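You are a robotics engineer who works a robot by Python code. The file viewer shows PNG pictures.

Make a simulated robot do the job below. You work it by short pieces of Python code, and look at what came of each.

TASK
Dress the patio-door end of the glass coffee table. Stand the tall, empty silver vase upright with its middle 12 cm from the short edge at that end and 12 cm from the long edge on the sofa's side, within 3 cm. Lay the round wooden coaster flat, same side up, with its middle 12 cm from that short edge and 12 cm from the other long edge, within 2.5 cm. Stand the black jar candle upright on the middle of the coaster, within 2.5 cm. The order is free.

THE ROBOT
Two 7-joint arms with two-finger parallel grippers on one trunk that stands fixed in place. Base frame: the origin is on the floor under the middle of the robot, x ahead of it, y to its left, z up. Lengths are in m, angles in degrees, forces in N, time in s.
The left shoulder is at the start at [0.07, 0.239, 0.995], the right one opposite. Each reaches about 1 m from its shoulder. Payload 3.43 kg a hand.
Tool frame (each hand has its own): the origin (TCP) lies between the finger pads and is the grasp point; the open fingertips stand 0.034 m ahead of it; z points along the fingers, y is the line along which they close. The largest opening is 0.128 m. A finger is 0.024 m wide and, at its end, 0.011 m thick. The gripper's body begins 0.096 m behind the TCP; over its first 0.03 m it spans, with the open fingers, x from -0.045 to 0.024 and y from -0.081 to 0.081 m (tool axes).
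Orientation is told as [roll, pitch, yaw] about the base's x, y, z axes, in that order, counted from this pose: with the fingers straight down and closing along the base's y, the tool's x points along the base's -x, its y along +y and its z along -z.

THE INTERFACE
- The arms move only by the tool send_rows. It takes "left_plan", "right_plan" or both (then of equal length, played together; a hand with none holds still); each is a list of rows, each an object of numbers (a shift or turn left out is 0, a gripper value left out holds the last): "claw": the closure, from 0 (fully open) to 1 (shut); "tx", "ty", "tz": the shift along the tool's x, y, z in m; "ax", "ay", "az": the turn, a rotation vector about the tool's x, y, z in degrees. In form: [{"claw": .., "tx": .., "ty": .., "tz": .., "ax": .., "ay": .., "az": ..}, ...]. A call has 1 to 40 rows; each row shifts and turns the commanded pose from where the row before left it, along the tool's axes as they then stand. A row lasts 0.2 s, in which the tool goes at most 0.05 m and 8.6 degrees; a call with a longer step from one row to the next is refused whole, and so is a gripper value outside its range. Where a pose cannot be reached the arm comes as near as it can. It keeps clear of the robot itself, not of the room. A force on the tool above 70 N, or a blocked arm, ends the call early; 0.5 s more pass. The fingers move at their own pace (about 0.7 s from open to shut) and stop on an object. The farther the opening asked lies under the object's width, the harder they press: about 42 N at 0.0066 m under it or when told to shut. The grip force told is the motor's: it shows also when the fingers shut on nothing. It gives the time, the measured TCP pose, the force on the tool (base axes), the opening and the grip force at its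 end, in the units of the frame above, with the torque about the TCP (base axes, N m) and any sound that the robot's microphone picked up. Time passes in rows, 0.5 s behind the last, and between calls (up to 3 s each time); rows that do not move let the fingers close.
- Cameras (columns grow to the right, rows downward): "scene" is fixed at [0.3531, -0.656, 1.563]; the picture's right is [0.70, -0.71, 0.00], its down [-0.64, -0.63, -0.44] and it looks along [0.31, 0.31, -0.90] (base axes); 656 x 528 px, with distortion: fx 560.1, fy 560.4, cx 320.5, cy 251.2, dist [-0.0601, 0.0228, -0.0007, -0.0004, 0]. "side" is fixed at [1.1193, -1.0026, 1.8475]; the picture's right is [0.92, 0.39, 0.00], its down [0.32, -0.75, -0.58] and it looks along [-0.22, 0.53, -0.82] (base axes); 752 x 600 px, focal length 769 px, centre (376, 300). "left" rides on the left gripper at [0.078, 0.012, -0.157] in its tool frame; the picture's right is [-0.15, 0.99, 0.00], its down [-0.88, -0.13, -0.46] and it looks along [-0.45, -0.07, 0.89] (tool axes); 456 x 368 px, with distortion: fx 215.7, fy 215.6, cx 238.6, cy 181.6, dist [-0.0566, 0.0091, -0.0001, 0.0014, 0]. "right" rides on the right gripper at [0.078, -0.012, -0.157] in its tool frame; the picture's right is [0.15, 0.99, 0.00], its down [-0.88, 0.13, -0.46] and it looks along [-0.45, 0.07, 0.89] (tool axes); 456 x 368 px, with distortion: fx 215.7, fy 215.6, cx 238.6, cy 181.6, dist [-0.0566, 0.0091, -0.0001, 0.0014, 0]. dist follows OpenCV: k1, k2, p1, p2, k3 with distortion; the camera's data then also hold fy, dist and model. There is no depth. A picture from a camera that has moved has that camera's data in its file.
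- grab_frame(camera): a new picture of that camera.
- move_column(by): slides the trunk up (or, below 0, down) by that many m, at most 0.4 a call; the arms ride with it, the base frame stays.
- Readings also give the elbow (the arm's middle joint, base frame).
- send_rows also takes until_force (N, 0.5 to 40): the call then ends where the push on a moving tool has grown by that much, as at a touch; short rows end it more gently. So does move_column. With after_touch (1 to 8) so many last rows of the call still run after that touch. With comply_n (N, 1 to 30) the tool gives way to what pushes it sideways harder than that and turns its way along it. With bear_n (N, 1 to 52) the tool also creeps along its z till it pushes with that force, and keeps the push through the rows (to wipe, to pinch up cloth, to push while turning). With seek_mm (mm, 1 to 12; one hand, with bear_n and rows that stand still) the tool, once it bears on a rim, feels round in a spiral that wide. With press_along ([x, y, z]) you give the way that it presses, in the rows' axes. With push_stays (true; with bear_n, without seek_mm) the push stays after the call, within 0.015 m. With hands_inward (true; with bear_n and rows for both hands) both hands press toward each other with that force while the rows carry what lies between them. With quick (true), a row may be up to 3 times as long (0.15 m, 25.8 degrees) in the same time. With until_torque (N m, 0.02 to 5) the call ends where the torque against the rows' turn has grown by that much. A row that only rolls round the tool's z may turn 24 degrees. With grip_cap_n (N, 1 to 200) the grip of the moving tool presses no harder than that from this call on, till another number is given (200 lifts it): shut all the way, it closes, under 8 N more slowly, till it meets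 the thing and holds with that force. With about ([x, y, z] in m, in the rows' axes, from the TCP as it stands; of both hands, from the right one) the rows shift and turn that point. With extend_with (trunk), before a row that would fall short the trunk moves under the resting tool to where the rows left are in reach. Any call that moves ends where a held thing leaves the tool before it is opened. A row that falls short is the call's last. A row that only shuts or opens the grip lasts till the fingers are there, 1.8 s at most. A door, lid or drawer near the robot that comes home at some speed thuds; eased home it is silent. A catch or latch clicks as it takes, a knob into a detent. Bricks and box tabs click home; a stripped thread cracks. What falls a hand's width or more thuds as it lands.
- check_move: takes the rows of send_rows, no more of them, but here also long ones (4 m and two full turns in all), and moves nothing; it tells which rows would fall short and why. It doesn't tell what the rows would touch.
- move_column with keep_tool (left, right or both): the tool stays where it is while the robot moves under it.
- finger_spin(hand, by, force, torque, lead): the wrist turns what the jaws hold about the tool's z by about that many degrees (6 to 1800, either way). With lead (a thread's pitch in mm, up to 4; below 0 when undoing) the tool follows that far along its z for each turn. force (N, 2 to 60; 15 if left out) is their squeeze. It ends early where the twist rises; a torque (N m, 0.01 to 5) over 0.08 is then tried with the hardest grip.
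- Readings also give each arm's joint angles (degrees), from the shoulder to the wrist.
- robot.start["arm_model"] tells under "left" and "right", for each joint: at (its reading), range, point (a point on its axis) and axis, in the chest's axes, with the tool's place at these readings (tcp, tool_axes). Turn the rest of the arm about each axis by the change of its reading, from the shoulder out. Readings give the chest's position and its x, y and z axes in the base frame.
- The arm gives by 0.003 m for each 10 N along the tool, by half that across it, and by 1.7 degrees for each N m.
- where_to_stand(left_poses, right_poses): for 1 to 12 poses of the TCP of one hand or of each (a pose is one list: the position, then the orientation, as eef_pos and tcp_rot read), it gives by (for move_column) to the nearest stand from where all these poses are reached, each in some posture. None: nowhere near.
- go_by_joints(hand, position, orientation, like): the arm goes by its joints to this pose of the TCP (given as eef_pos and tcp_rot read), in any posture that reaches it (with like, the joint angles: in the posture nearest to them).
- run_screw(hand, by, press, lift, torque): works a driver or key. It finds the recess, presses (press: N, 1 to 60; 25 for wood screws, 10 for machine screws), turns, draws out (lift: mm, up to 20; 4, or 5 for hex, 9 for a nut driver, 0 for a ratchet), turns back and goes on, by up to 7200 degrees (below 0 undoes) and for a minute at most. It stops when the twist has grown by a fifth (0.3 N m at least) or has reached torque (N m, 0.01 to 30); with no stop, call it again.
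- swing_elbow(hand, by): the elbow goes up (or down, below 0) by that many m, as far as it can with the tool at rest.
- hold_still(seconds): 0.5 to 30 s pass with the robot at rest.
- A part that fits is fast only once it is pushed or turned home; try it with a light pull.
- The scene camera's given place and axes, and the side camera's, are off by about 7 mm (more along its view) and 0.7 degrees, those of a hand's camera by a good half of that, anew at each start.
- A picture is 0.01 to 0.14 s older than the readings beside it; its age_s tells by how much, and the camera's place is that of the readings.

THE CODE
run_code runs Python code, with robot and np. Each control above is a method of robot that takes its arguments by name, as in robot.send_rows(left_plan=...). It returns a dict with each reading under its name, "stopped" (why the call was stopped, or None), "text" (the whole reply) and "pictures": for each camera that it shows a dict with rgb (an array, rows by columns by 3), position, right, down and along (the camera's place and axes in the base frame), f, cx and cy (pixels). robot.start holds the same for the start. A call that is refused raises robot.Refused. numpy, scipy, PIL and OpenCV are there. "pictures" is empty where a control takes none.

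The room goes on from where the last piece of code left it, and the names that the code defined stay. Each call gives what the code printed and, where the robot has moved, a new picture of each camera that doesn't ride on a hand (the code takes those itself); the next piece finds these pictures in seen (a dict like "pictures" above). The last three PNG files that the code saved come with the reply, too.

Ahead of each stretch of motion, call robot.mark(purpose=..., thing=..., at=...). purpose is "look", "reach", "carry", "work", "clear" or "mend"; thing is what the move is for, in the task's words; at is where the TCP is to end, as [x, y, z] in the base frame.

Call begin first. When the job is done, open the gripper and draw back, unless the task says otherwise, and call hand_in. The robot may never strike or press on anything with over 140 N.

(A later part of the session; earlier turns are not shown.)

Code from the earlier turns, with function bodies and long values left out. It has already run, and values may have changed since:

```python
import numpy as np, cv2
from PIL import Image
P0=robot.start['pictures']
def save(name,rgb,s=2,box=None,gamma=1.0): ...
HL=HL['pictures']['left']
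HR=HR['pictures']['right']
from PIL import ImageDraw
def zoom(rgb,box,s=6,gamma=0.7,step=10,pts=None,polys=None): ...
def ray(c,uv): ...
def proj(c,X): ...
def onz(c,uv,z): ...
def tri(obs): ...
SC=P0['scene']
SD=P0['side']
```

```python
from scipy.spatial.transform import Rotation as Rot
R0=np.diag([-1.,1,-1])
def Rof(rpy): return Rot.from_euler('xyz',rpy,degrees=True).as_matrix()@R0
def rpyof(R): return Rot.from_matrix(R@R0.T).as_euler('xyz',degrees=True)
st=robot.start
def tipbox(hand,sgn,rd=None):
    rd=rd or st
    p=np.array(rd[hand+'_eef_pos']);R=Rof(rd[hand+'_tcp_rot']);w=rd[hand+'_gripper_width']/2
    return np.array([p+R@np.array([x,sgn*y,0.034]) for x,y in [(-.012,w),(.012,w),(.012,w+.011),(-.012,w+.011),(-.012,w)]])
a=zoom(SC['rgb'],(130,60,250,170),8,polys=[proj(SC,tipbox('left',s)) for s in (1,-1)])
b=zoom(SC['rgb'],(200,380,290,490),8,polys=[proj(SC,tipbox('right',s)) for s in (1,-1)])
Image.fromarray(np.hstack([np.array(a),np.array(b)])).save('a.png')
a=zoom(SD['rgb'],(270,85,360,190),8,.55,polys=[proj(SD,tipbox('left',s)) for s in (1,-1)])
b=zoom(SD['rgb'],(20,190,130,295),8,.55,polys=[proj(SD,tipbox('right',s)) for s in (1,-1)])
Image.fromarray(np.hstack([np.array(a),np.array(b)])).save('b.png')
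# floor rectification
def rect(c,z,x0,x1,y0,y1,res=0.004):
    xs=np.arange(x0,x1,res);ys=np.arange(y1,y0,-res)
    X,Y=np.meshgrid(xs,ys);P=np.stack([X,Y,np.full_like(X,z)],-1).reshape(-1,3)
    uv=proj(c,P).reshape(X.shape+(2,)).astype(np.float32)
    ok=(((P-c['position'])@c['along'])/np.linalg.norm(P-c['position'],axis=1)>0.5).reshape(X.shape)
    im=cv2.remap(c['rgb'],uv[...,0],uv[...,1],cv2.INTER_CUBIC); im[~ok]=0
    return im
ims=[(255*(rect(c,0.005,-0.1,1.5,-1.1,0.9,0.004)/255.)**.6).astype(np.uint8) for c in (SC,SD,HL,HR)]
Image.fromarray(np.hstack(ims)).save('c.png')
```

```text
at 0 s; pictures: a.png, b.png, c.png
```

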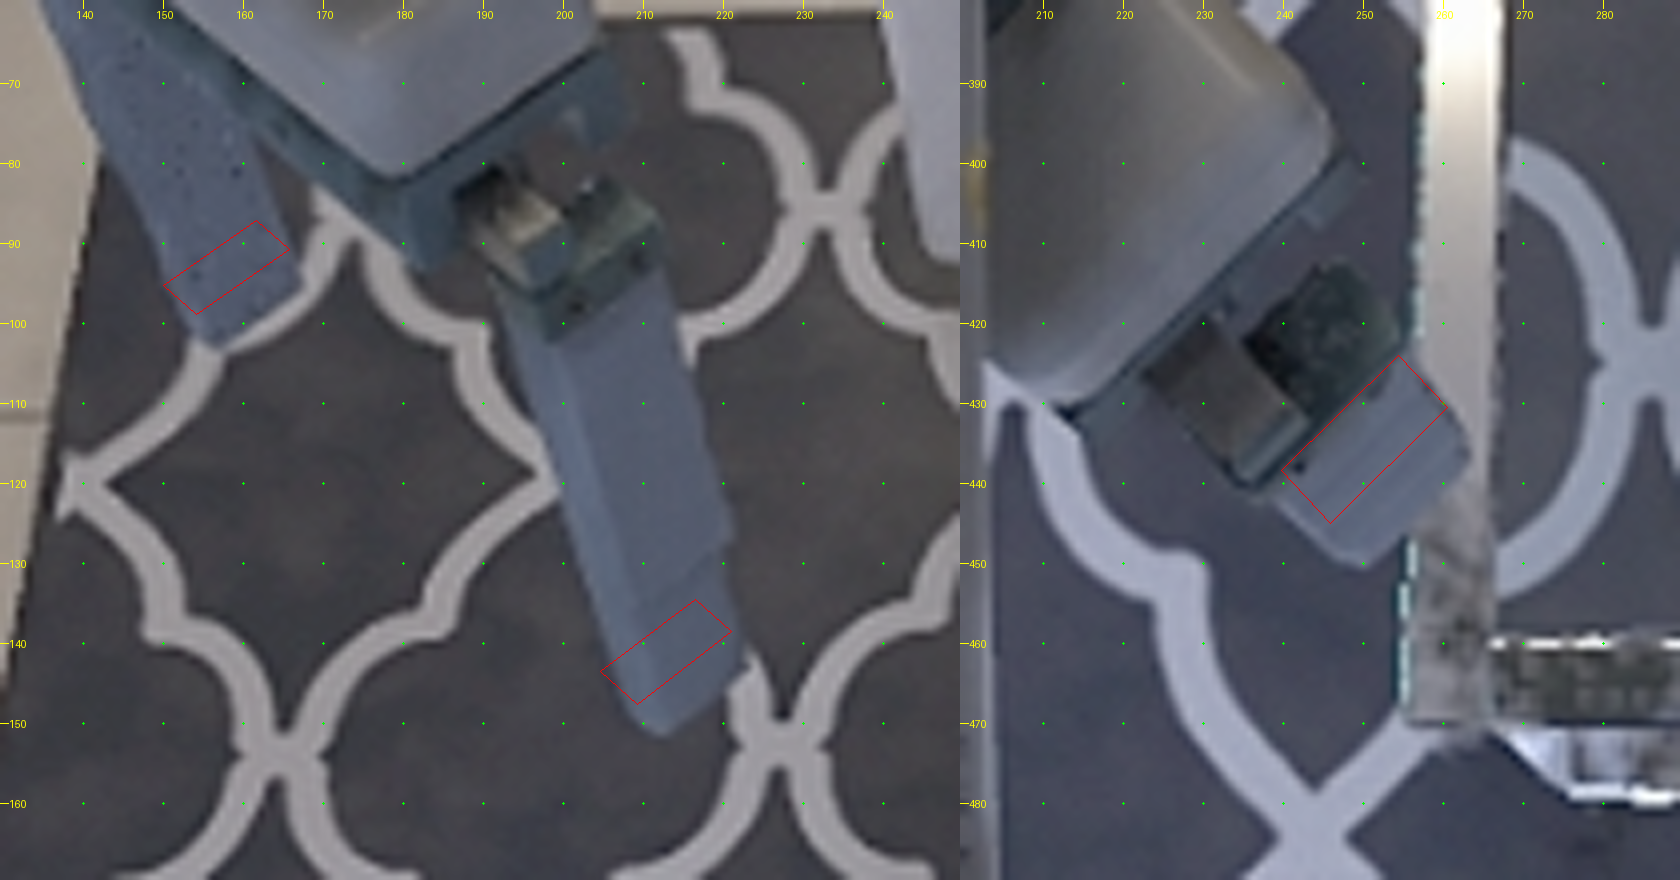

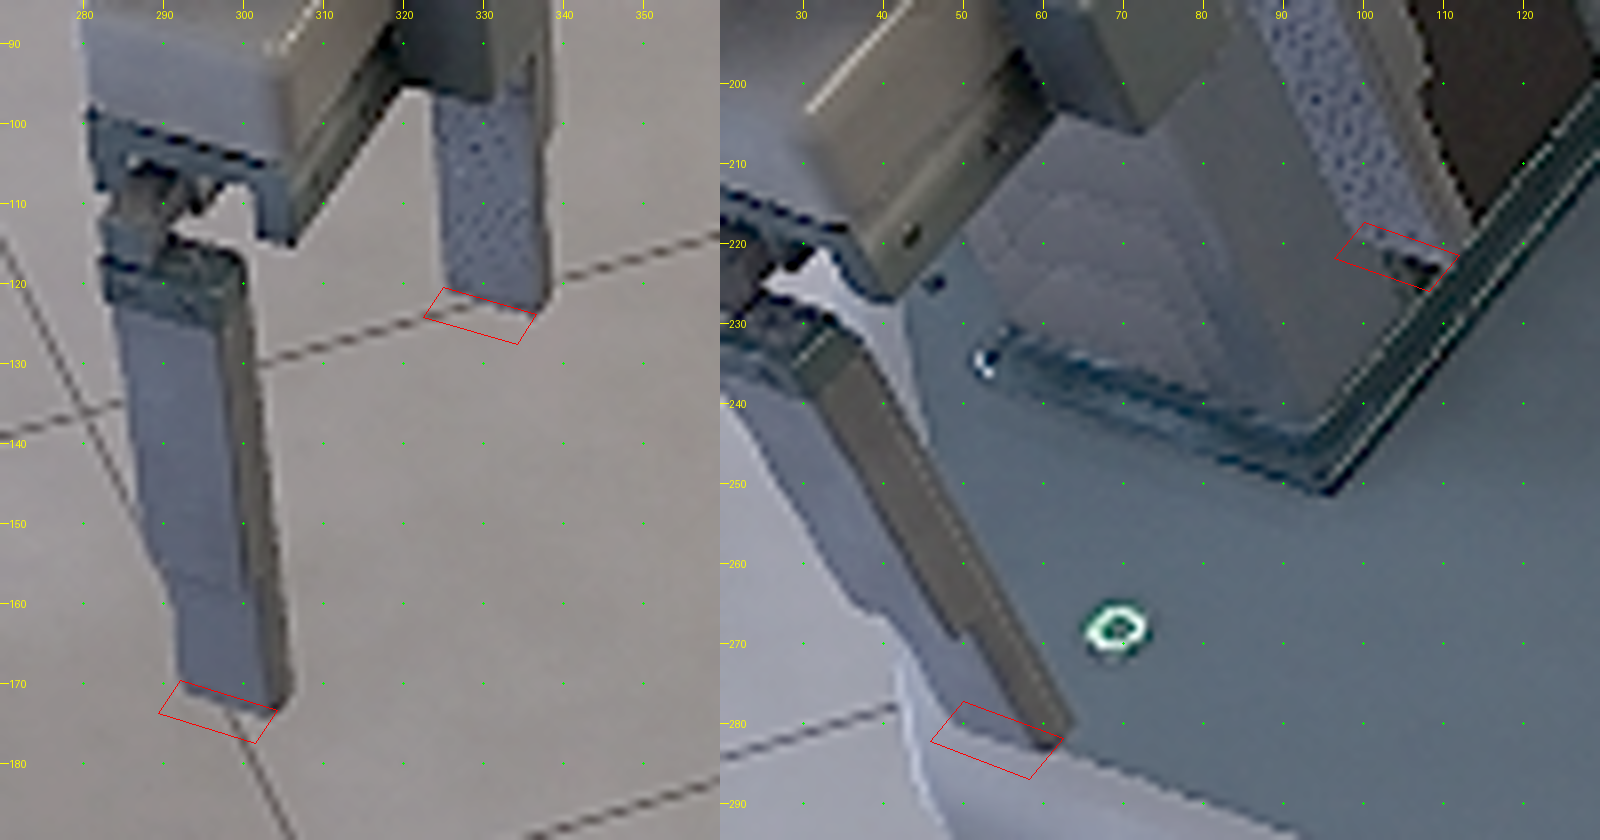

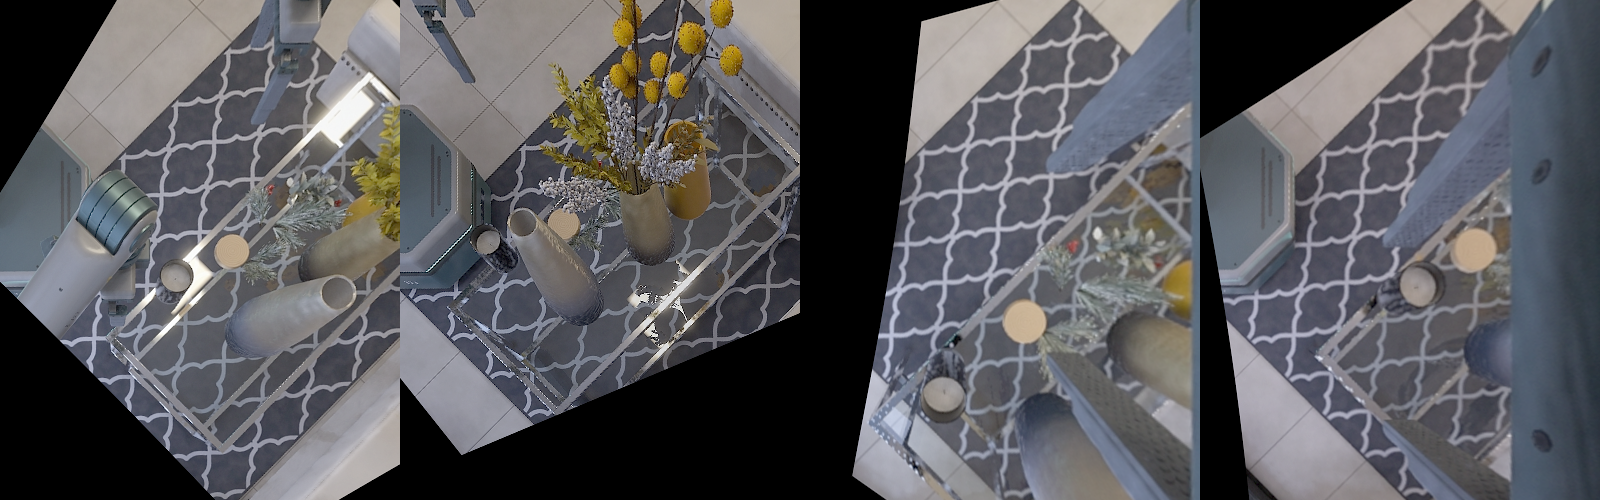

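```python
from scipy.optimize import least_squares
cams={'SC':SC,'SD':SD,'HL':HL,'HR':HR}
res=0.002;x0,x1,y0,y1=-0.1,1.5,-1.1,0.9
G={k:cv2.GaussianBlur(cv2.cvtColor(rect(c,0.005,x0,x1,y0,y1,res),cv2.COLOR_RGB2GRAY).astype(np.float32),(0,0),2) for k,c in cams.items()}
obs=[] # (name, zfix, {cam:uv})
h=30;sr=18
floor=[]
for iy in range(60,940,45):
  for ix in range(60,740,45):
    best={}
    for ref in ('SC','HL'):
        T=G[ref][iy-h:iy+h+1,ix-h:ix+h+1]
        if T.min()<1 or T.std()<8: continue
        g=cv2.Sobel(T,cv2.CV_32F,1,0),cv2.Sobel(T,cv2.CV_32F,0,1)
        ev=np.linalg.eigvalsh([[(g[0]**2).sum(),(g[0]*g[1]).sum()],[(g[0]*g[1]).sum(),(g[1]**2).sum()]])
        if ev[0]/ev[1]<0.3: continue
        o={ref:proj(cams[ref],[x0+ix*res,y1-iy*res,0.005])}
        for k in cams:
            if k==ref: continue
            S=G[k][iy-h-sr:iy+h+sr+1,ix-h-sr:ix+h+sr+1]
            m=cv2.matchTemplate(S,T,cv2.TM_CCOEFF_NORMED)
            j,i=np.unravel_index(m.argmax(),m.shape)
            if m.max()>0.92 and 0<i<2*sr and 0<j<2*sr:
                dx=i-sr+0.5*(m[j,i-1]-m[j,i+1])/(m[j,i-1]-2*m[j,i]+m[j,i+1])
                dy=j-sr+0.5*(m[j-1,i]-m[j+1,i])/(m[j-1,i]-2*m[j,i]+m[j+1,i])
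                o[k]=proj(cams[k],[x0+(ix+dx)*res,y1-(iy+dy)*res,0.005])
        if len(o)>len(best): best=o
    if len(best)>1: floor.append(best)
print(len(floor),{k:sum(k in o for o in floor) for k in cams})
pts={'coaster':{'SC':(300.5,261.2),'SD':(328.8,342.8),'HL':(186.3,139.3),'HR':(284,215.3)},
'wick':{'SC':(271.5,336.5),'SD':(224.2,332.5),'HL':(109,80.5),'HR':(267.2,177)},
'vtop':{'SC':(431.5,209.5),'SD':(278.5,322.5)},
'A':{'SC':(255,469.5),'SD':(123,382),'HL':(53.5,6.5),'HR':(226.5,88)},
'B':{'SC':(505,465.5),'HL':(13,157)},
'D':{'SC':(271.3,47.8),'SD':(577.5,229.5)},
'berry':{'SC':(280.5,183),'HL':(251.5,166)}}
Lm,Lp,Rm,Rp=tipbox('left',-1),tipbox('left',1),tipbox('right',-1),tipbox('right',1)
mid=lambda a,b:(a+b)/2
known=[('SC',mid(Lm[2],Lm[3]),proj(SC,mid(Lm[2],Lm[3]))+[2.4,4.3]),('SC',mid(Lp[0],Lp[1]),proj(SC,mid(Lp[0],Lp[1]))+[2.0,4.5]),
('SC',mid(Rm[2],Rm[3]),proj(SC,mid(Rm[2],Rm[3]))+[3.2,5.8]),
('SD',mid(Lm[2],Lm[3]),proj(SD,mid(Lm[2],Lm[3]))+[2.4,-3]),('SD',mid(Lp[0],Lp[1]),proj(SD,mid(Lp[0],Lp[1]))+[2.4,-3.4]),
('SD',mid(Rm[2],Rm[3]),proj(SD,mid(Rm[2],Rm[3]))+[2.6,-2.8]),('SD',mid(Rp[0],Rp[1]),proj(SD,mid(Rp[0],Rp[1]))+[2.6,-3.4])]
def adj(c,p):
    M=np.stack([c['right'],c['down'],c['along']],1); U,_,V=np.linalg.svd(M); M=U@V
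    M2=M@Rot.from_rotvec(p[3:]).as_matrix()
    d=dict(c); d['position']=c['position']+M@p[:3]; d['right'],d['down'],d['along']=M2.T
    return d
names=list(pts); ck=list(cams)
X0=np.array([tri([(cams[k],np.array(uv)) for k,uv in pts[n].items()])[0] for n in names])
F0=np.array([onz(cams[list(o)[0]],o[list(o)[0]],0.005)[:2] for o in floor])
def unpack(x):
    cp=x[:24].reshape(4,6); X=x[24:24+3*len(names)].reshape(-1,3); F=x[24+3*len(names):-1].reshape(-1,2)
    return cp,X,np.c_[F,np.full(len(F),x[-1])]
def resid(x):
    cp,X,F=unpack(x); C={k:adj(cams[k],cp[i]) for i,k in enumerate(ck)}; r=[]
    for i,k in enumerate(ck):
        s=1 if k[0]=='S' else .55
        r+=list(cp[i,:3]/(s*np.array([.004,.004,.007])));r+=list(cp[i,3:]/(s*np.radians(.45)))
        idx=[j for j,n in enumerate(names) if k in pts[n]]
        r+=list(((proj(C[k],X[idx])-np.array([pts[names[j]][k] for j in idx]))/0.6).ravel())
        idx=[j for j,o in enumerate(floor) if k in o]
        r+=list(((proj(C[k],F[idx])-np.array([floor[j][k] for j in idx]))/0.6).ravel())
    for k,P,uv in known: r+=list((proj(C[k],P)-uv)/0.9)
    A,B,D=[X[names.index(n)] for n in 'ABD']
    r+=[(A[2]-B[2])/.001,(A[2]-D[2])/.001,((B-A)@(D-A))/.001,(x[-1]-.006)/.005]
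    return np.array(r)
sol=least_squares(resid,np.r_[np.zeros(24),X0.ravel(),F0.ravel(),0.005],loss='soft_l1',x_scale=0.01)
cp,X,F=unpack(sol.x)
np.set_printoptions(precision=4,suppress=True,linewidth=150)
print(cp[:,:3],np.degrees(cp[:,3:]),sol.x[-1],np.sqrt(np.mean(sol.fun**2)))
C={k:adj(cams[k],cp[i]) for i,k in enumerate(ck)}
W=dict(zip(names,X))
for n in names: print(n,W[n],[np.round(proj(C[k],W[n])-uv,1) for k,uv in pts[n].items()])
print([np.round(proj(C[k],P)-uv,1) for k,P,uv in known])
print(np.linalg.norm(W['B']-W['A']),np.linalg.norm(W['D']-W['A']), onz(C['SD'],(695.5,392.5),W['A'][2]), W['B']+W['D']-W['A'])
```

```text
41 {'SC': 24, 'SD': 4, 'HL': 38, 'HR': 37}
[[ 0.001  -0.0008  0.0032]
 [-0.0026 -0.0007  0.0005]
 [ 0.0015  0.0023  0.0028]
 [ 0.0023  0.0043 -0.0021]] [[ 0.3263 -0.3833  0.3353]
 [-0.2722 -0.0785  0.0021]
 [-0.2204  0.2934 -0.1282]
 [ 0.0248  0.1211 -0.1939]] 0.007045902259437417 0.3584200817218123
coaster [ 0.6902 -0.252   0.4587] [array([-0. ,  0.1]), array([-0. ,  0.1]), array([-0. , -0.1]), array([0.2, 0.3])]
wick [ 0.5145 -0.3592  0.5517] [array([0.4, 0.4]), array([-0.2, -0.9]), array([0.4, 0.2]), array([-0.1, -0.1])]
vtop [ 0.7399 -0.4842  0.8936] [array([-0.1, -0.3]), array([-0.2,  0.2])]
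A [ 0.3296 -0.4936  0.4379] [array([0.1, 0.4]), array([0.2, 0.2]), array([-0.1, -0.5]), array([0.4, 1.1])]
B [ 0.6654 -0.8281  0.4379] [array([-0.2,  0.1]), array([0.1, 0.5])]
D [1.0974 0.2772 0.4378] [array([-0. , -0.4]), array([-0.2,  0.2])]
berry [ 0.7953 -0.0795  0.4682] [array([-0.1,  0.2]), array([0.1, 0.3])]
[array([-0.1, -0.1]), array([0.1, 0.1]), array([ 0.4, -0.5]), array([ 0.1, -0.4]), array([ 0. , -0.1]), array([ 0.2, -0.4]), array([-0.1,  0.1])]
0.47397922869192843 1.0879293191369646 [ 1.4312 -0.0568  0.4379] [ 1.4332 -0.0574  0.4379]
at 0 s; pictures: none, as the robot has not moved
```

```python
A,B,D=W['A'],W['B'],W['D']
u=(D-A);u[2]=0;u/=np.linalg.norm(u); v=np.array([u[1],-u[0],0])
ZT=0.438
Tco=A+.12*u+.12*v; Tva=B+.12*u-.12*v
print(u,v,Tco,Tva)
def circ(c,r,z,n=48):
    t=np.linspace(0,2*np.pi,n+1); return np.c_[c[0]+r*np.cos(t),c[1]+r*np.sin(t),np.full(n+1,z)]
def raydist_axis(c,uv,ctr):
    d=ray(c,uv);o=c['position'];t=((ctr[:2]-o[:2])@d[:2])/(d[:2]@d[:2]);P=o+t*d
    return np.linalg.norm(P[:2]-ctr[:2]),P[2]
vt=W['vtop']
for k,L in {'SC':[(409,205),(400,223),(380,251),(370,273),(362,300),(453.5,212),(452,240),(449,270),(443,300)],'SD':[(257,325),(254,360),(253,390),(254.5,425),(300,320),(315,355),(330,388),(339,425)]}.items():
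    print(k,[np.round(raydist_axis(C[k],p,vt),3) for p in L])
print('candle rim',tri([(C['SC'],np.array((270,332.5))),(C['SD'],np.array((222,324.5))),(C['HL'],np.array((102.5,80.3))),(C['HR'],np.array((268.3,181)))]))
print('white tip',tri([(C['SC'],np.array((577,97))),(C['SD'],np.array((322,293)))]))
print('green tip',tri([(C['SC'],np.array((330,107))),(C['SD'],np.array((345,256)))]))
print('green tip2',tri([(C['SC'],np.array((314,55))),(C['SD'],np.array((398,187)))]))
print('sprig',onz(C['SC'],[(325,260),(365,246),(350,273),(303,217),(325,230)],0.45))
def polys(c):
    L=[circ(W['coaster'],.046,.4587),circ(W['coaster'],.046,.440),circ(W['wick'],.041,.568),circ(W['wick'],.041,.440),circ(vt,.029,vt[2]),circ(vt,.040,.84),circ(vt,.075,.58),circ(vt,.05,.44)]
    return [proj(c,l) for l in L]
zoom(SC['rgb'],(235,180,465,390),5,polys=polys(C['SC'])).save('a.png')
zoom(SD['rgb'],(190,290,370,500),5,0.55,polys=polys(C['SD'])).save('b.png')
zoom(HL['rgb'],(60,40,260,200),6,polys=polys(C['HL'])[:4]).save('c.png')
```

```text
[0.7058 0.7084 0.    ] [ 0.7084 -0.7058  0.    ] [ 0.4993 -0.4933  0.4379] [ 0.665  -0.6584  0.4379]
SC [array([0.031, 0.891]), array([0.037, 0.837]), array([0.058, 0.739]), array([0.068, 0.65 ]), array([0.075, 0.518]), array([0.029, 0.907]), array([0.042, 0.837]), array([0.057, 0.75 ]), array([0.07, 0.64])]
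SD [array([0.031, 0.901]), array([0.048, 0.809]), array([0.062, 0.721]), array([0.076, 0.602]), array([0.032, 0.892]), array([0.048, 0.788]), array([0.066, 0.676]), array([0.075, 0.53 ])]
candle rim (array([ 0.5135, -0.3588,  0.577 ]), [array([0.2, 0.3]), array([-0.4, -0.1]), array([0.3, 0.4]), array([0.2, 0.1])])
white tip (array([ 0.8488, -0.5502,  1.0991]), [array([-4.2, -9.2]), array([-5.3,  7.6])])
green tip (array([ 0.7704, -0.2822,  0.876 ]), [array([10.3, 17. ]), array([  7.5, -16.9])])
green tip2 (array([ 0.8112, -0.1864,  0.9228]), [array([0.3, 0.5]), array([ 0.2, -0.5])])
sprig [[ 0.7326 -0.2852  0.45  ]
 [ 0.8192 -0.3249  0.45  ]
 [ 0.7481 -0.3459  0.45  ]
 [ 0.7753 -0.1734  0.45  ]
 [ 0.7862 -0.233   0.45  ]]
at 0 s; pictures: a.png, b.png, c.png
```

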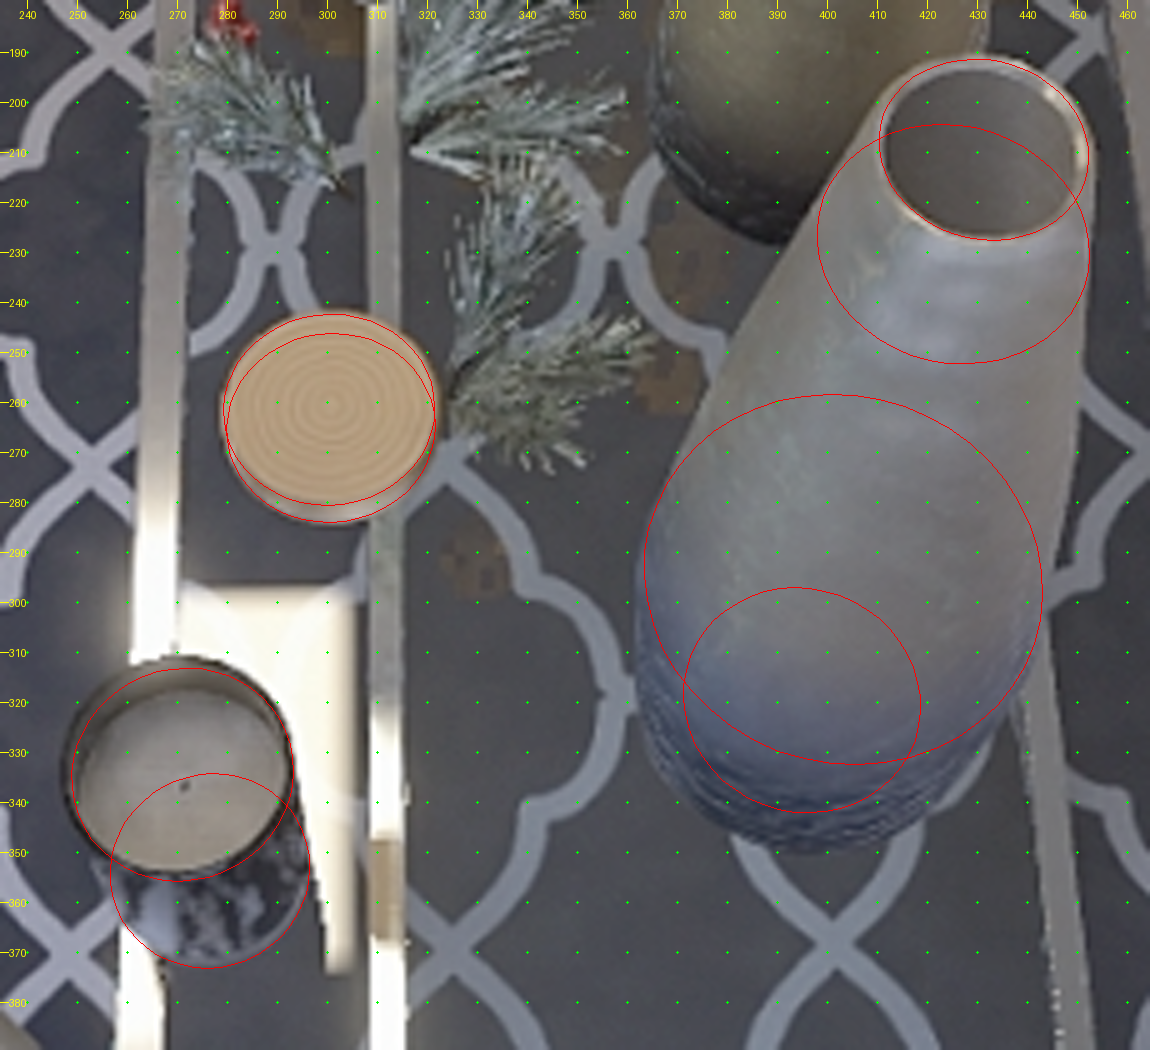

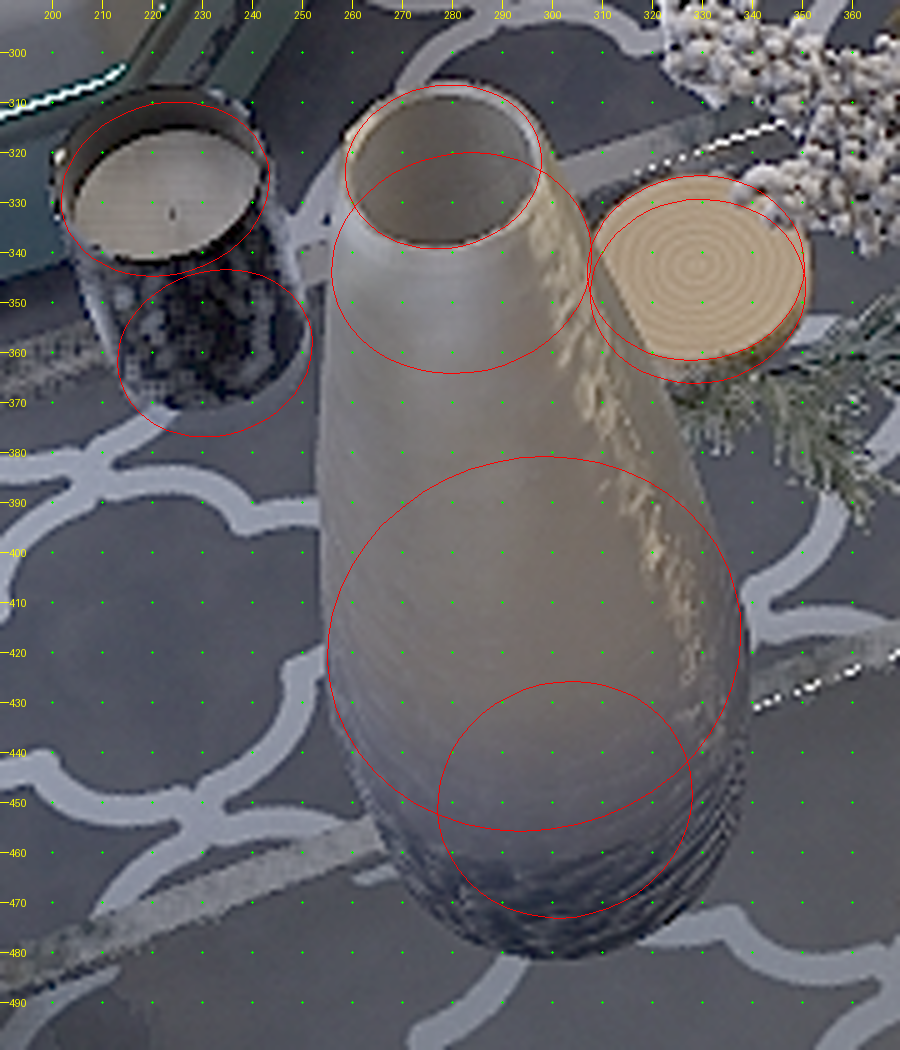

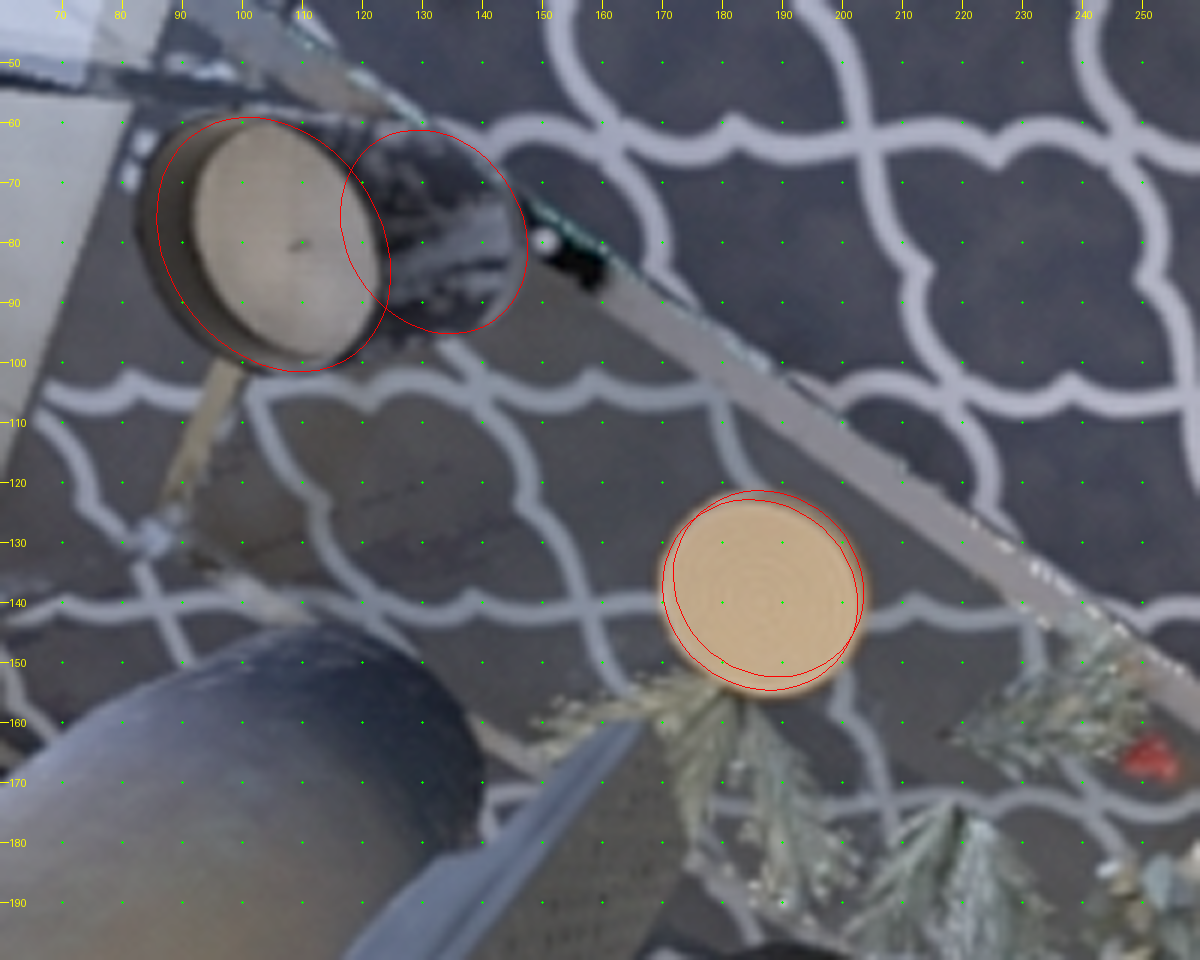

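```python
for a in [(577,97),(592,0),(500,0),(330,107),(314,55),(393,28),(482,93),(405,130)]:
    for b in [(322,293),(455,218),(537,336),(345,256),(398,187),(372,232),(438,210)]:
        Xx,e=tri([(C['SC'],np.array(a)),(C['SD'],np.array(b))])
        if np.abs(e).max()<11: print(a,b,Xx,e)
print('SD white tip ray',[onz(C['SD'],(322,293),z) for z in (.8,.9,1,1.1,1.15)],[proj(C['SC'],onz(C['SD'],(322,293),z)) for z in (.8,.9,1,1.1,1.15)])
print('SD green tip ray',[onz(C['SD'],(345,256),z) for z in (.7,.8,.9,1)],[proj(C['SC'],onz(C['SD'],(345,256),z)) for z in (.7,.8,.9,1)])
zoom(SC['rgb'],(300,0,620,200),4).save('a.png')
zoom(SD['rgb'],(300,170,580,380),4,0.55).save('b.png')
```

```text
(577, 97) (322, 293) [ 0.8488 -0.5502  1.0991] [array([-4.2, -9.2]), array([-5.3,  7.6])]
(592, 0) (537, 336) [ 1.1006 -0.4541  1.0211] [array([-2.2, -5.5]), array([-3.3,  5.7])]
(592, 0) (345, 256) [ 0.8787 -0.5226  1.1743] [array([2.1, 4.8]), array([ 2.2, -4.1])]
(500, 0) (372, 232) [ 0.8742 -0.4321  1.1198] [array([3.4, 7.4]), array([ 3.1, -6.6])]
(330, 107) (537, 336) [1.0928 0.0294 0.3638] [array([4.7, 7.9]), array([ 4.5, -9.7])]
(330, 107) (372, 232) [ 0.7897 -0.2433  0.8639] [array([0.8, 1.5]), array([ 0.7, -1.5])]
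(314, 55) (455, 218) [ 0.8937 -0.1049  0.8035] [array([1.6, 3. ]), array([ 1.4, -3.2])]
(314, 55) (398, 187) [ 0.8112 -0.1864  0.9228] [array([0.3, 0.5]), array([ 0.2, -0.5])]
(314, 55) (438, 210) [ 0.868  -0.1309  0.8399] [array([1.5, 2.9]), array([ 1.2, -2.9])]
(393, 28) (455, 218) [ 0.9244 -0.2425  0.9463] [array([-1.7, -3.7]), array([-1.7,  3.6])]
(393, 28) (398, 187) [ 0.8479 -0.2956  1.0318] [array([-2.9, -6.4]), array([-2.7,  5.8])]
(393, 28) (438, 210) [ 0.901  -0.2593  0.9719] [array([-1.8, -3.9]), array([-1.8,  3.7])]
(482, 93) (345, 256) [ 0.8318 -0.4505  1.0425] [array([-4.1, -9.1]), array([-4.8,  7.8])]
(405, 130) (345, 256) [ 0.7948 -0.3757  0.9376] [array([-3.5, -7.4]), array([-4. ,  6.5])]
SD white tip ray [array([ 0.7433, -0.3519,  0.8   ]), array([ 0.7789, -0.4141,  0.9   ]), array([ 0.8146, -0.4762,  1.    ]), array([ 0.8502, -0.5383,  1.1   ]), array([ 0.868 , -0.5694,  1.15  ])] [array([359.1036, 188.112 ]), array([411.5158, 160.671 ]), array([477.993 , 125.9238]), array([564.6007,  80.7278]), array([618.4111,  52.6664])]
SD green tip ray [array([ 0.7113, -0.1949,  0.7   ]), array([ 0.7466, -0.2653,  0.8   ]), array([ 0.7819, -0.3357,  0.9   ]), array([ 0.8173, -0.4061,  1.    ])] [array([281.5123, 177.9485]), array([322.0169, 156.0988]), array([372.3126, 129.0611]), array([436.1773,  94.8689])]
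at 0 s; pictures: a.png, b.png
```

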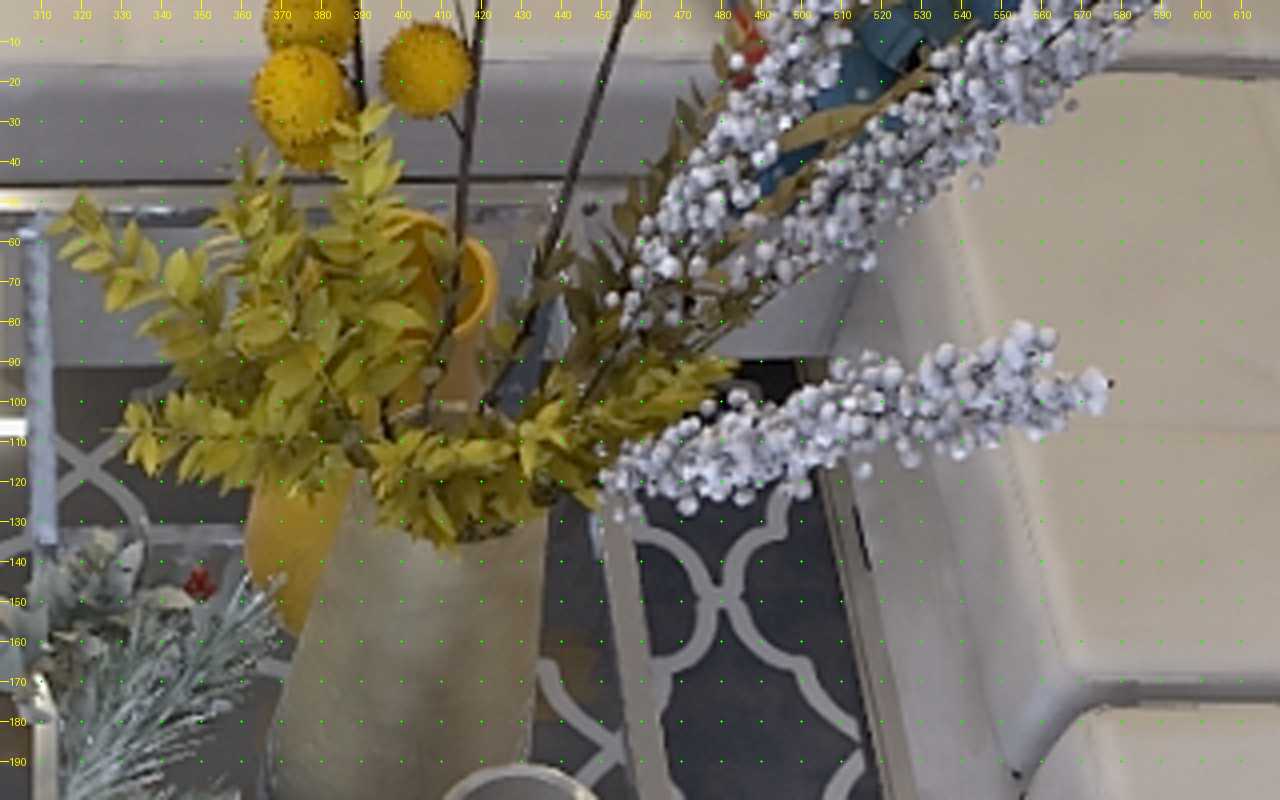

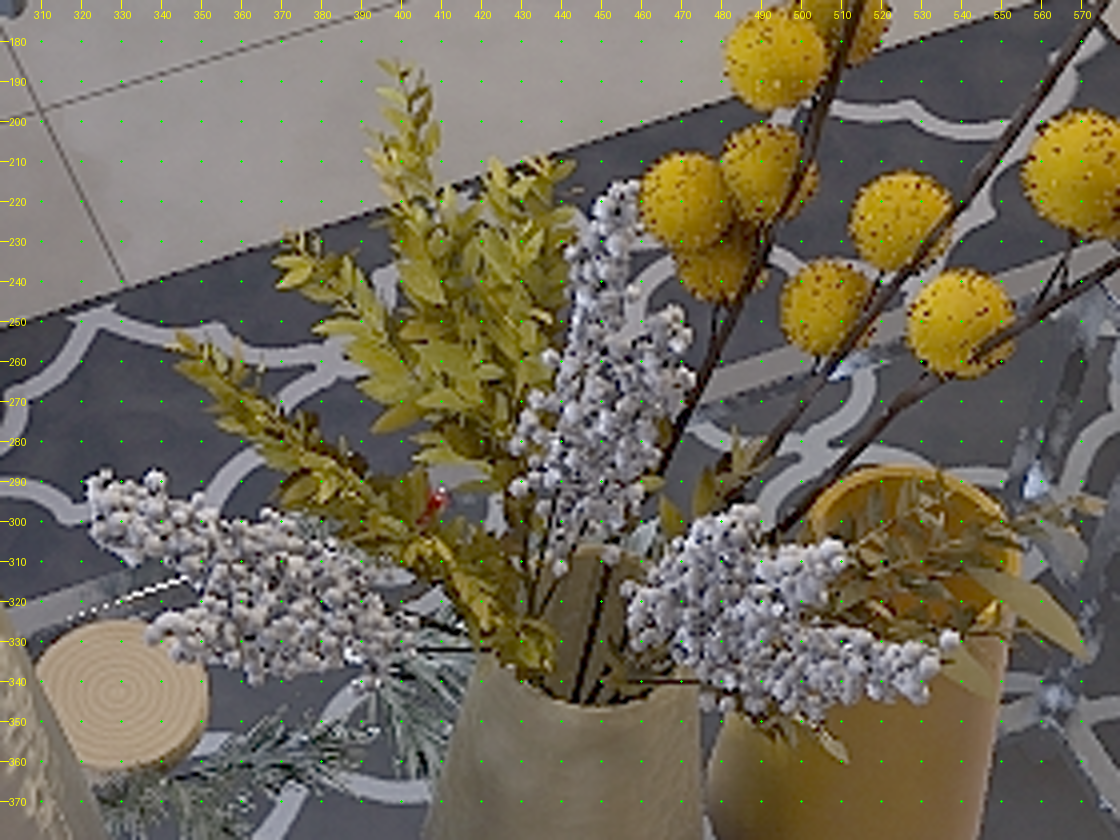

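```python
from scipy.spatial.transform import Slerp
last=dict(robot.start)
def pose(rd=None,hand='right'):
    rd=rd or last
    return np.array(rd[hand+'_eef_pos'],float),Rof(rd[hand+'_tcp_rot'])
def dense(p0,R0_,wps,blend=0.05):
    """wps: list of (pos,R); polyline with rounded corners; returns arrays P, Rotation, cost"""
    Ps=[np.array(p0,float)]+[np.array(w[0],float) for w in wps]
    Rs=Rot.from_matrix([R0_]+[w[1] for w in wps])
    L=[max(np.linalg.norm(Ps[i+1]-Ps[i]),np.degrees((Rs[i].inv()*Rs[i+1]).magnitude())*0.05/8.6,1e-4) for i in range(len(wps))]
    S=np.r_[0,np.cumsum(L)]; s=np.linspace(0,S[-1],1200)
    P=np.stack([np.interp(s,S,[p[k] for p in Ps]) for k in range(3)],1)
    rv=(Rs*Rs[0].inv()).as_rotvec()
    Q=np.stack([np.interp(s,S,rv[:,k]) for k in range(3)],1)
    n=int(min(blend,0.95*L[0],0.95*L[-1])/(s[1]-s[0]))
    if n>1 and len(wps)>1:
        k=np.ones(2*n+1)/(2*n+1)
        def sm(Y):
            Yp=np.r_[2*Y[0]-Y[n:0:-1],Y,2*Y[-1]-Y[-2:-n-2:-1]]
            return np.stack([np.convolve(Yp[:,j],k,'valid') for j in range(3)],1)
        P=sm(P);Q=sm(Q)
    return s,P,Q,Rs[0]
def plan(p0,R0_,wps,vmax=0.04,acc=0.012,dec=0.008,blend=0.05,claw=None):
    s,P,Q,Rb=dense(p0,R0_,wps,blend)
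    ds=s[1]-s[0]; sm_=(s[1:]+s[:-1])/2
    vel=np.minimum(vmax,np.minimum(np.sqrt(2*acc*sm_),np.sqrt(2*dec*(s[-1]-sm_))))
    t=np.r_[0,np.cumsum(ds/vel)]; n=int(np.ceil(t[-1])); tt=np.linspace(0,t[-1],n+1)
    Pk=np.stack([np.interp(tt,t,P[:,k]) for k in range(3)],1); Qk=np.stack([np.interp(tt,t,Q[:,k]) for k in range(3)],1)
    Rk=(Rot.from_rotvec(Qk)*Rb).as_matrix()
    rows=[]
    for i in range(n):
        d=Rk[i].T@(Pk[i+1]-Pk[i]); a=np.degrees(Rot.from_matrix(Rk[i].T@Rk[i+1]).as_rotvec())
        r=dict(tx=d[0],ty=d[1],tz=d[2],ax=a[0],ay=a[1],az=a[2]); r={k:float(x) for k,x in r.items()}
        if claw is not None: r['claw']=float(claw((i+1)/n) if callable(claw) else claw)
        rows.append(r)
    return rows
def show(r):
    global last
    last=r
    print({k:r[k] for k in ('stopped','time','right_eef_pos','right_tcp_rot','right_contact_force','right_moment','right_gripper_width','right_grasp_force','right_joint angles','right_elbow','left_eef_pos','chest position') if k in r})
    for l in r['text'].split('\n'):
        if not l.startswith(('left_','right_','time','chest','trunk travel')): print('  >',l)
    return r
Rv=Rof([0,-65,-25]); Gv=np.array([vt[0],vt[1],0.835])
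pre=Gv-0.12*Rv[:,2]
p,R=pose()
rows=plan(p,R,[(pre,Rv),(Gv,Rv)],vmax=0.04,dec=0.005,claw=0)
print(len(rows),pre)
print(robot.check_move(right_plan=rows)['text'])
Rv2=Rof([0,-65,-35]); Pv=np.array([Tva[0],Tva[1],0.835]); Rd=Rof([0,0,-45])
def coarse(p,R,wps):
    out=[]
    for q,Rq in wps:
        d=R.T@(q-p);a=np.degrees(Rot.from_matrix(R.T@Rq).as_rotvec())
        out.append({k:float(x) for k,x in zip(('tx','ty','tz','ax','ay','az'),np.r_[d,a])});p,R=q,Rq
    return out
Z=np.array([0,0,1.]); co=W['coaster'].copy();co[2]=0.477; ca=np.array([0.514,-0.359,0.55])
tc=np.array([Tco[0],Tco[1],0.477])
seq=[(pre,Rv),(Gv,Rv),(Gv+.03*Z,Rv),(Pv+.03*Z,Rv2),(Pv,Rv2),(Pv-.12*Rv2[:,2],Rv2),(co+np.array([-.03,-.04,.16]),Rd),(co,Rd),(co+.05*Z,Rd),(np.array([.66,-.44,.52]),Rd),(tc+.03*Z,Rd),(tc,Rd),(tc+.17*Z,Rd),(ca+.1*Z,Rd),(ca,Rd),(ca+.04*Z,Rd),(tc+.11*Z,Rd),(tc+.3*Z,Rd)]
print(robot.check_move(right_plan=coarse(p,R,seq))['text'])
```

```text
19 [ 0.6414 -0.4382  0.8857]
every row is in reach
every row is in reach
at 0 s; pictures: scene, side
```

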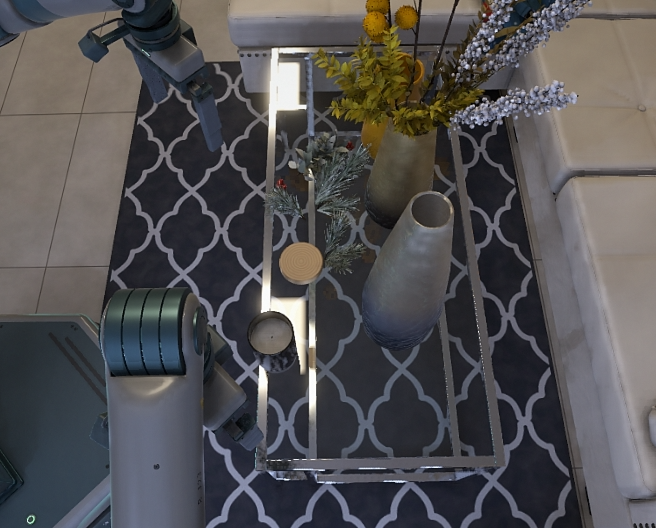

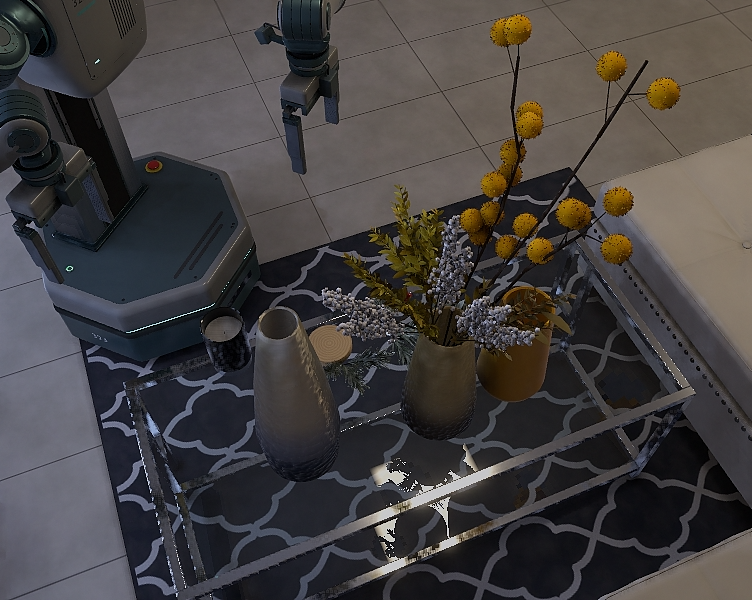

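```python
robot.mark(purpose='reach',thing='tall silver vase',at=[float(x) for x in Gv])
p,R=pose()
rows=plan(p,R,[(pre,Rv)],vmax=0.042,claw=0)
r=show(robot.send_rows(right_plan=rows))
print(pre)
def hand_pic():
    c=robot.grab_frame(camera='right')['pictures']['right']
    return adj(c,cp[3])
H1=hand_pic()
zoom(H1['rgb'],(0,0,456,368),3,step=20,polys=[proj(H1,l) for l in [circ(vt,.030,vt[2]),circ(vt,.040,.84),circ(vt,.05,.79),circ(vt,.066,.68),circ(vt,.076,.56)]]).save('a.png')
```

```text
{'stopped': None, 'time': 3.5, 'right_eef_pos': [0.6398, -0.4378, 0.8865], 'right_tcp_rot': [0.3, -65.2, -25.2], 'right_contact_force': [-0.2, 0.3, -0.7], 'right_moment': [0.03, 0.01, -0.03], 'right_gripper_width': 0.1277, 'right_grasp_force': 0.1, 'right_joint angles': [47.7, 61.2, -39.6, 127.9, 18.3, -91.5, 68.3], 'right_elbow': [0.2533, -0.6047, 0.8642], 'left_eef_pos': [0.6143, -0.0943, 0.8955], 'chest position': [-0.0079, 0.0098, 0.9961]}
  > right joints allow a turn about the tool's z of: [200.0, -270.0]
[ 0.6414 -0.4382  0.8857]
at 3 s; pictures: scene, side, a.png
```

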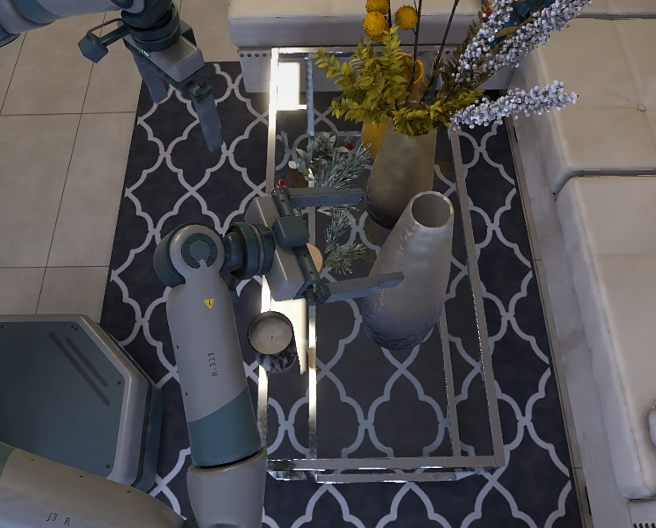

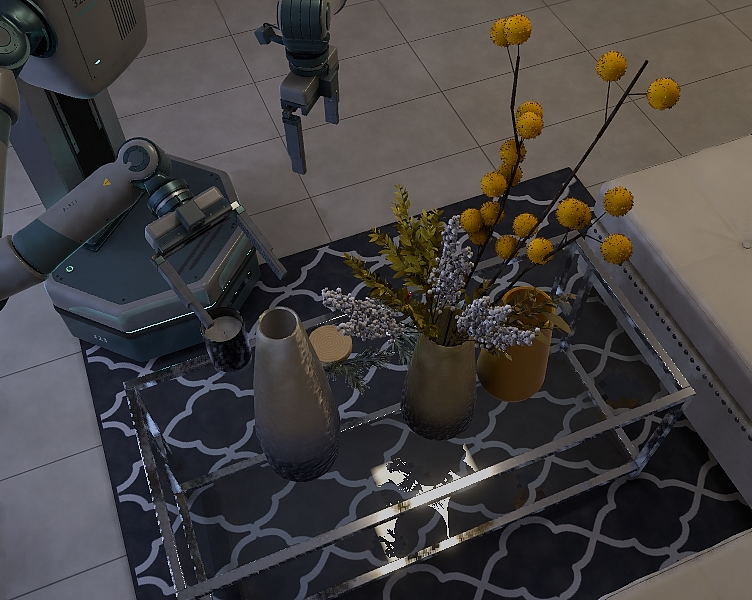

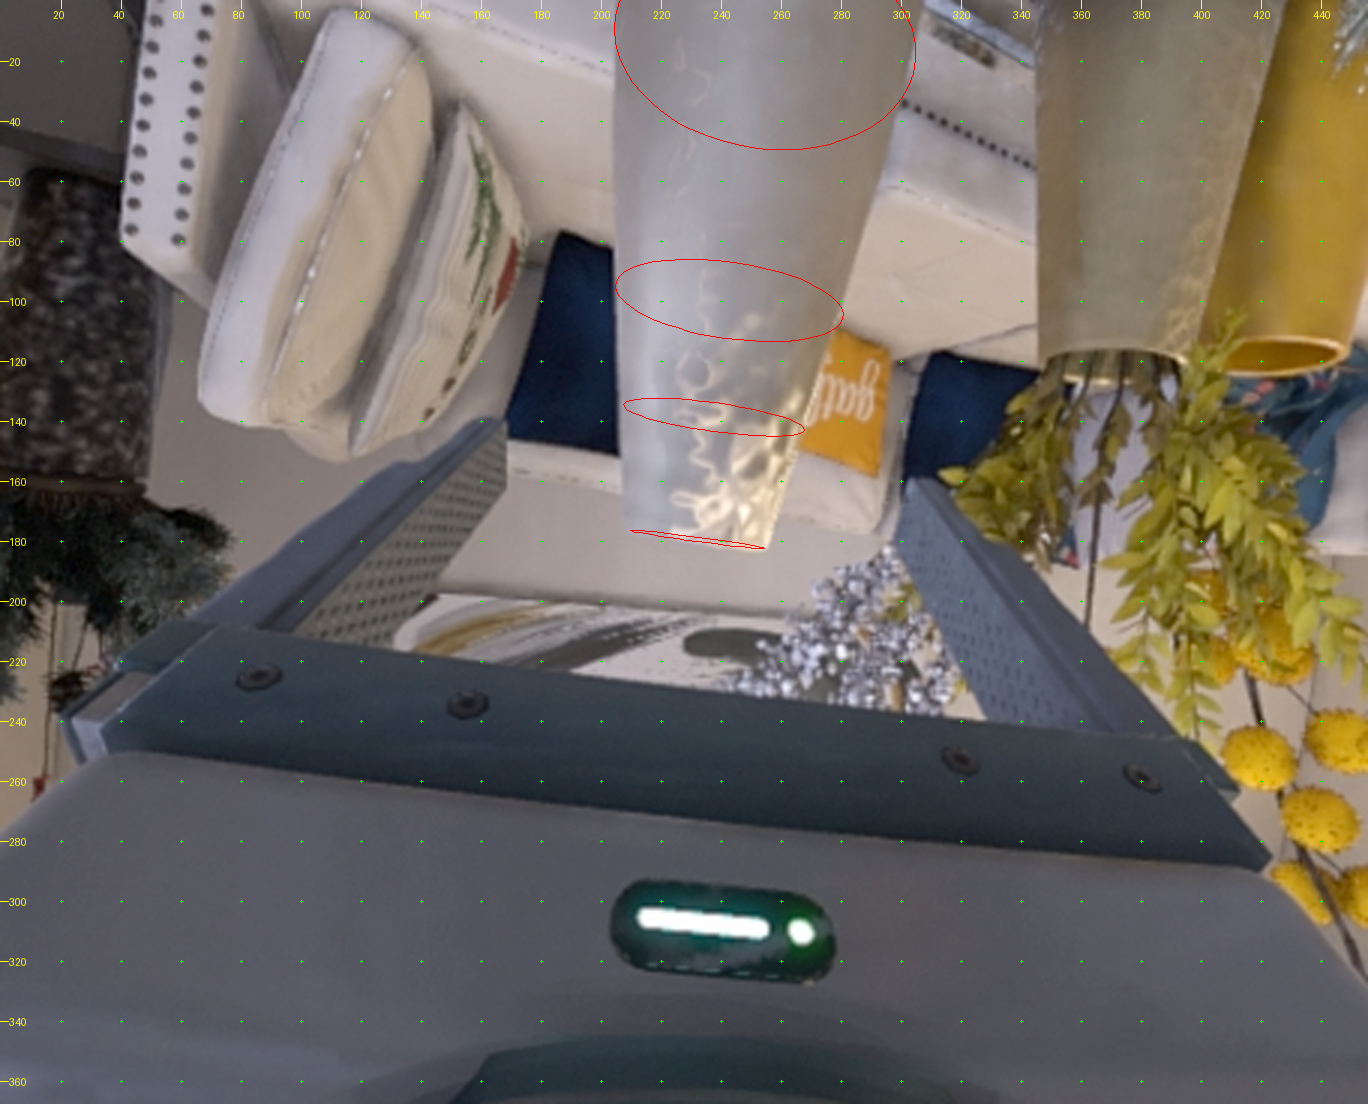

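```python
p,R=pose()
rows=plan(p,R,[(Gv,Rv)],vmax=0.028,dec=0.006,claw=lambda f:0.08*f)
rows+=[{'claw':c} for c in (0.15,0.24,0.32,0.42,0.6,1.0)]
r=show(robot.send_rows(right_plan=rows))
print(Gv)
H2=hand_pic()
zoom(H2['rgb'],(0,0,456,368),2,step=20).save('a.png')
```

```text
{'stopped': None, 'time': 7.1, 'right_eef_pos': [0.7405, -0.4844, 0.8337], 'right_tcp_rot': [0.1, -64.9, -25.4], 'right_contact_force': [1.0, 2.8, -0.3], 'right_moment': [0.02, 0.02, -0.04], 'right_gripper_width': 0.0863, 'right_grasp_force': 41.8, 'right_joint angles': [48.2, 55.7, -42.2, 106.2, 14.7, -74.6, 63.3], 'right_elbow': [0.2773, -0.5809, 0.8373], 'left_eef_pos': [0.6145, -0.0942, 0.8955], 'chest position': [-0.0074, 0.01, 0.9964]}
  > right joints allow a turn about the tool's z of: [220.0, -280.0]
[ 0.7399 -0.4842  0.835 ]
at 7 s; pictures: scene, side, a.png
```

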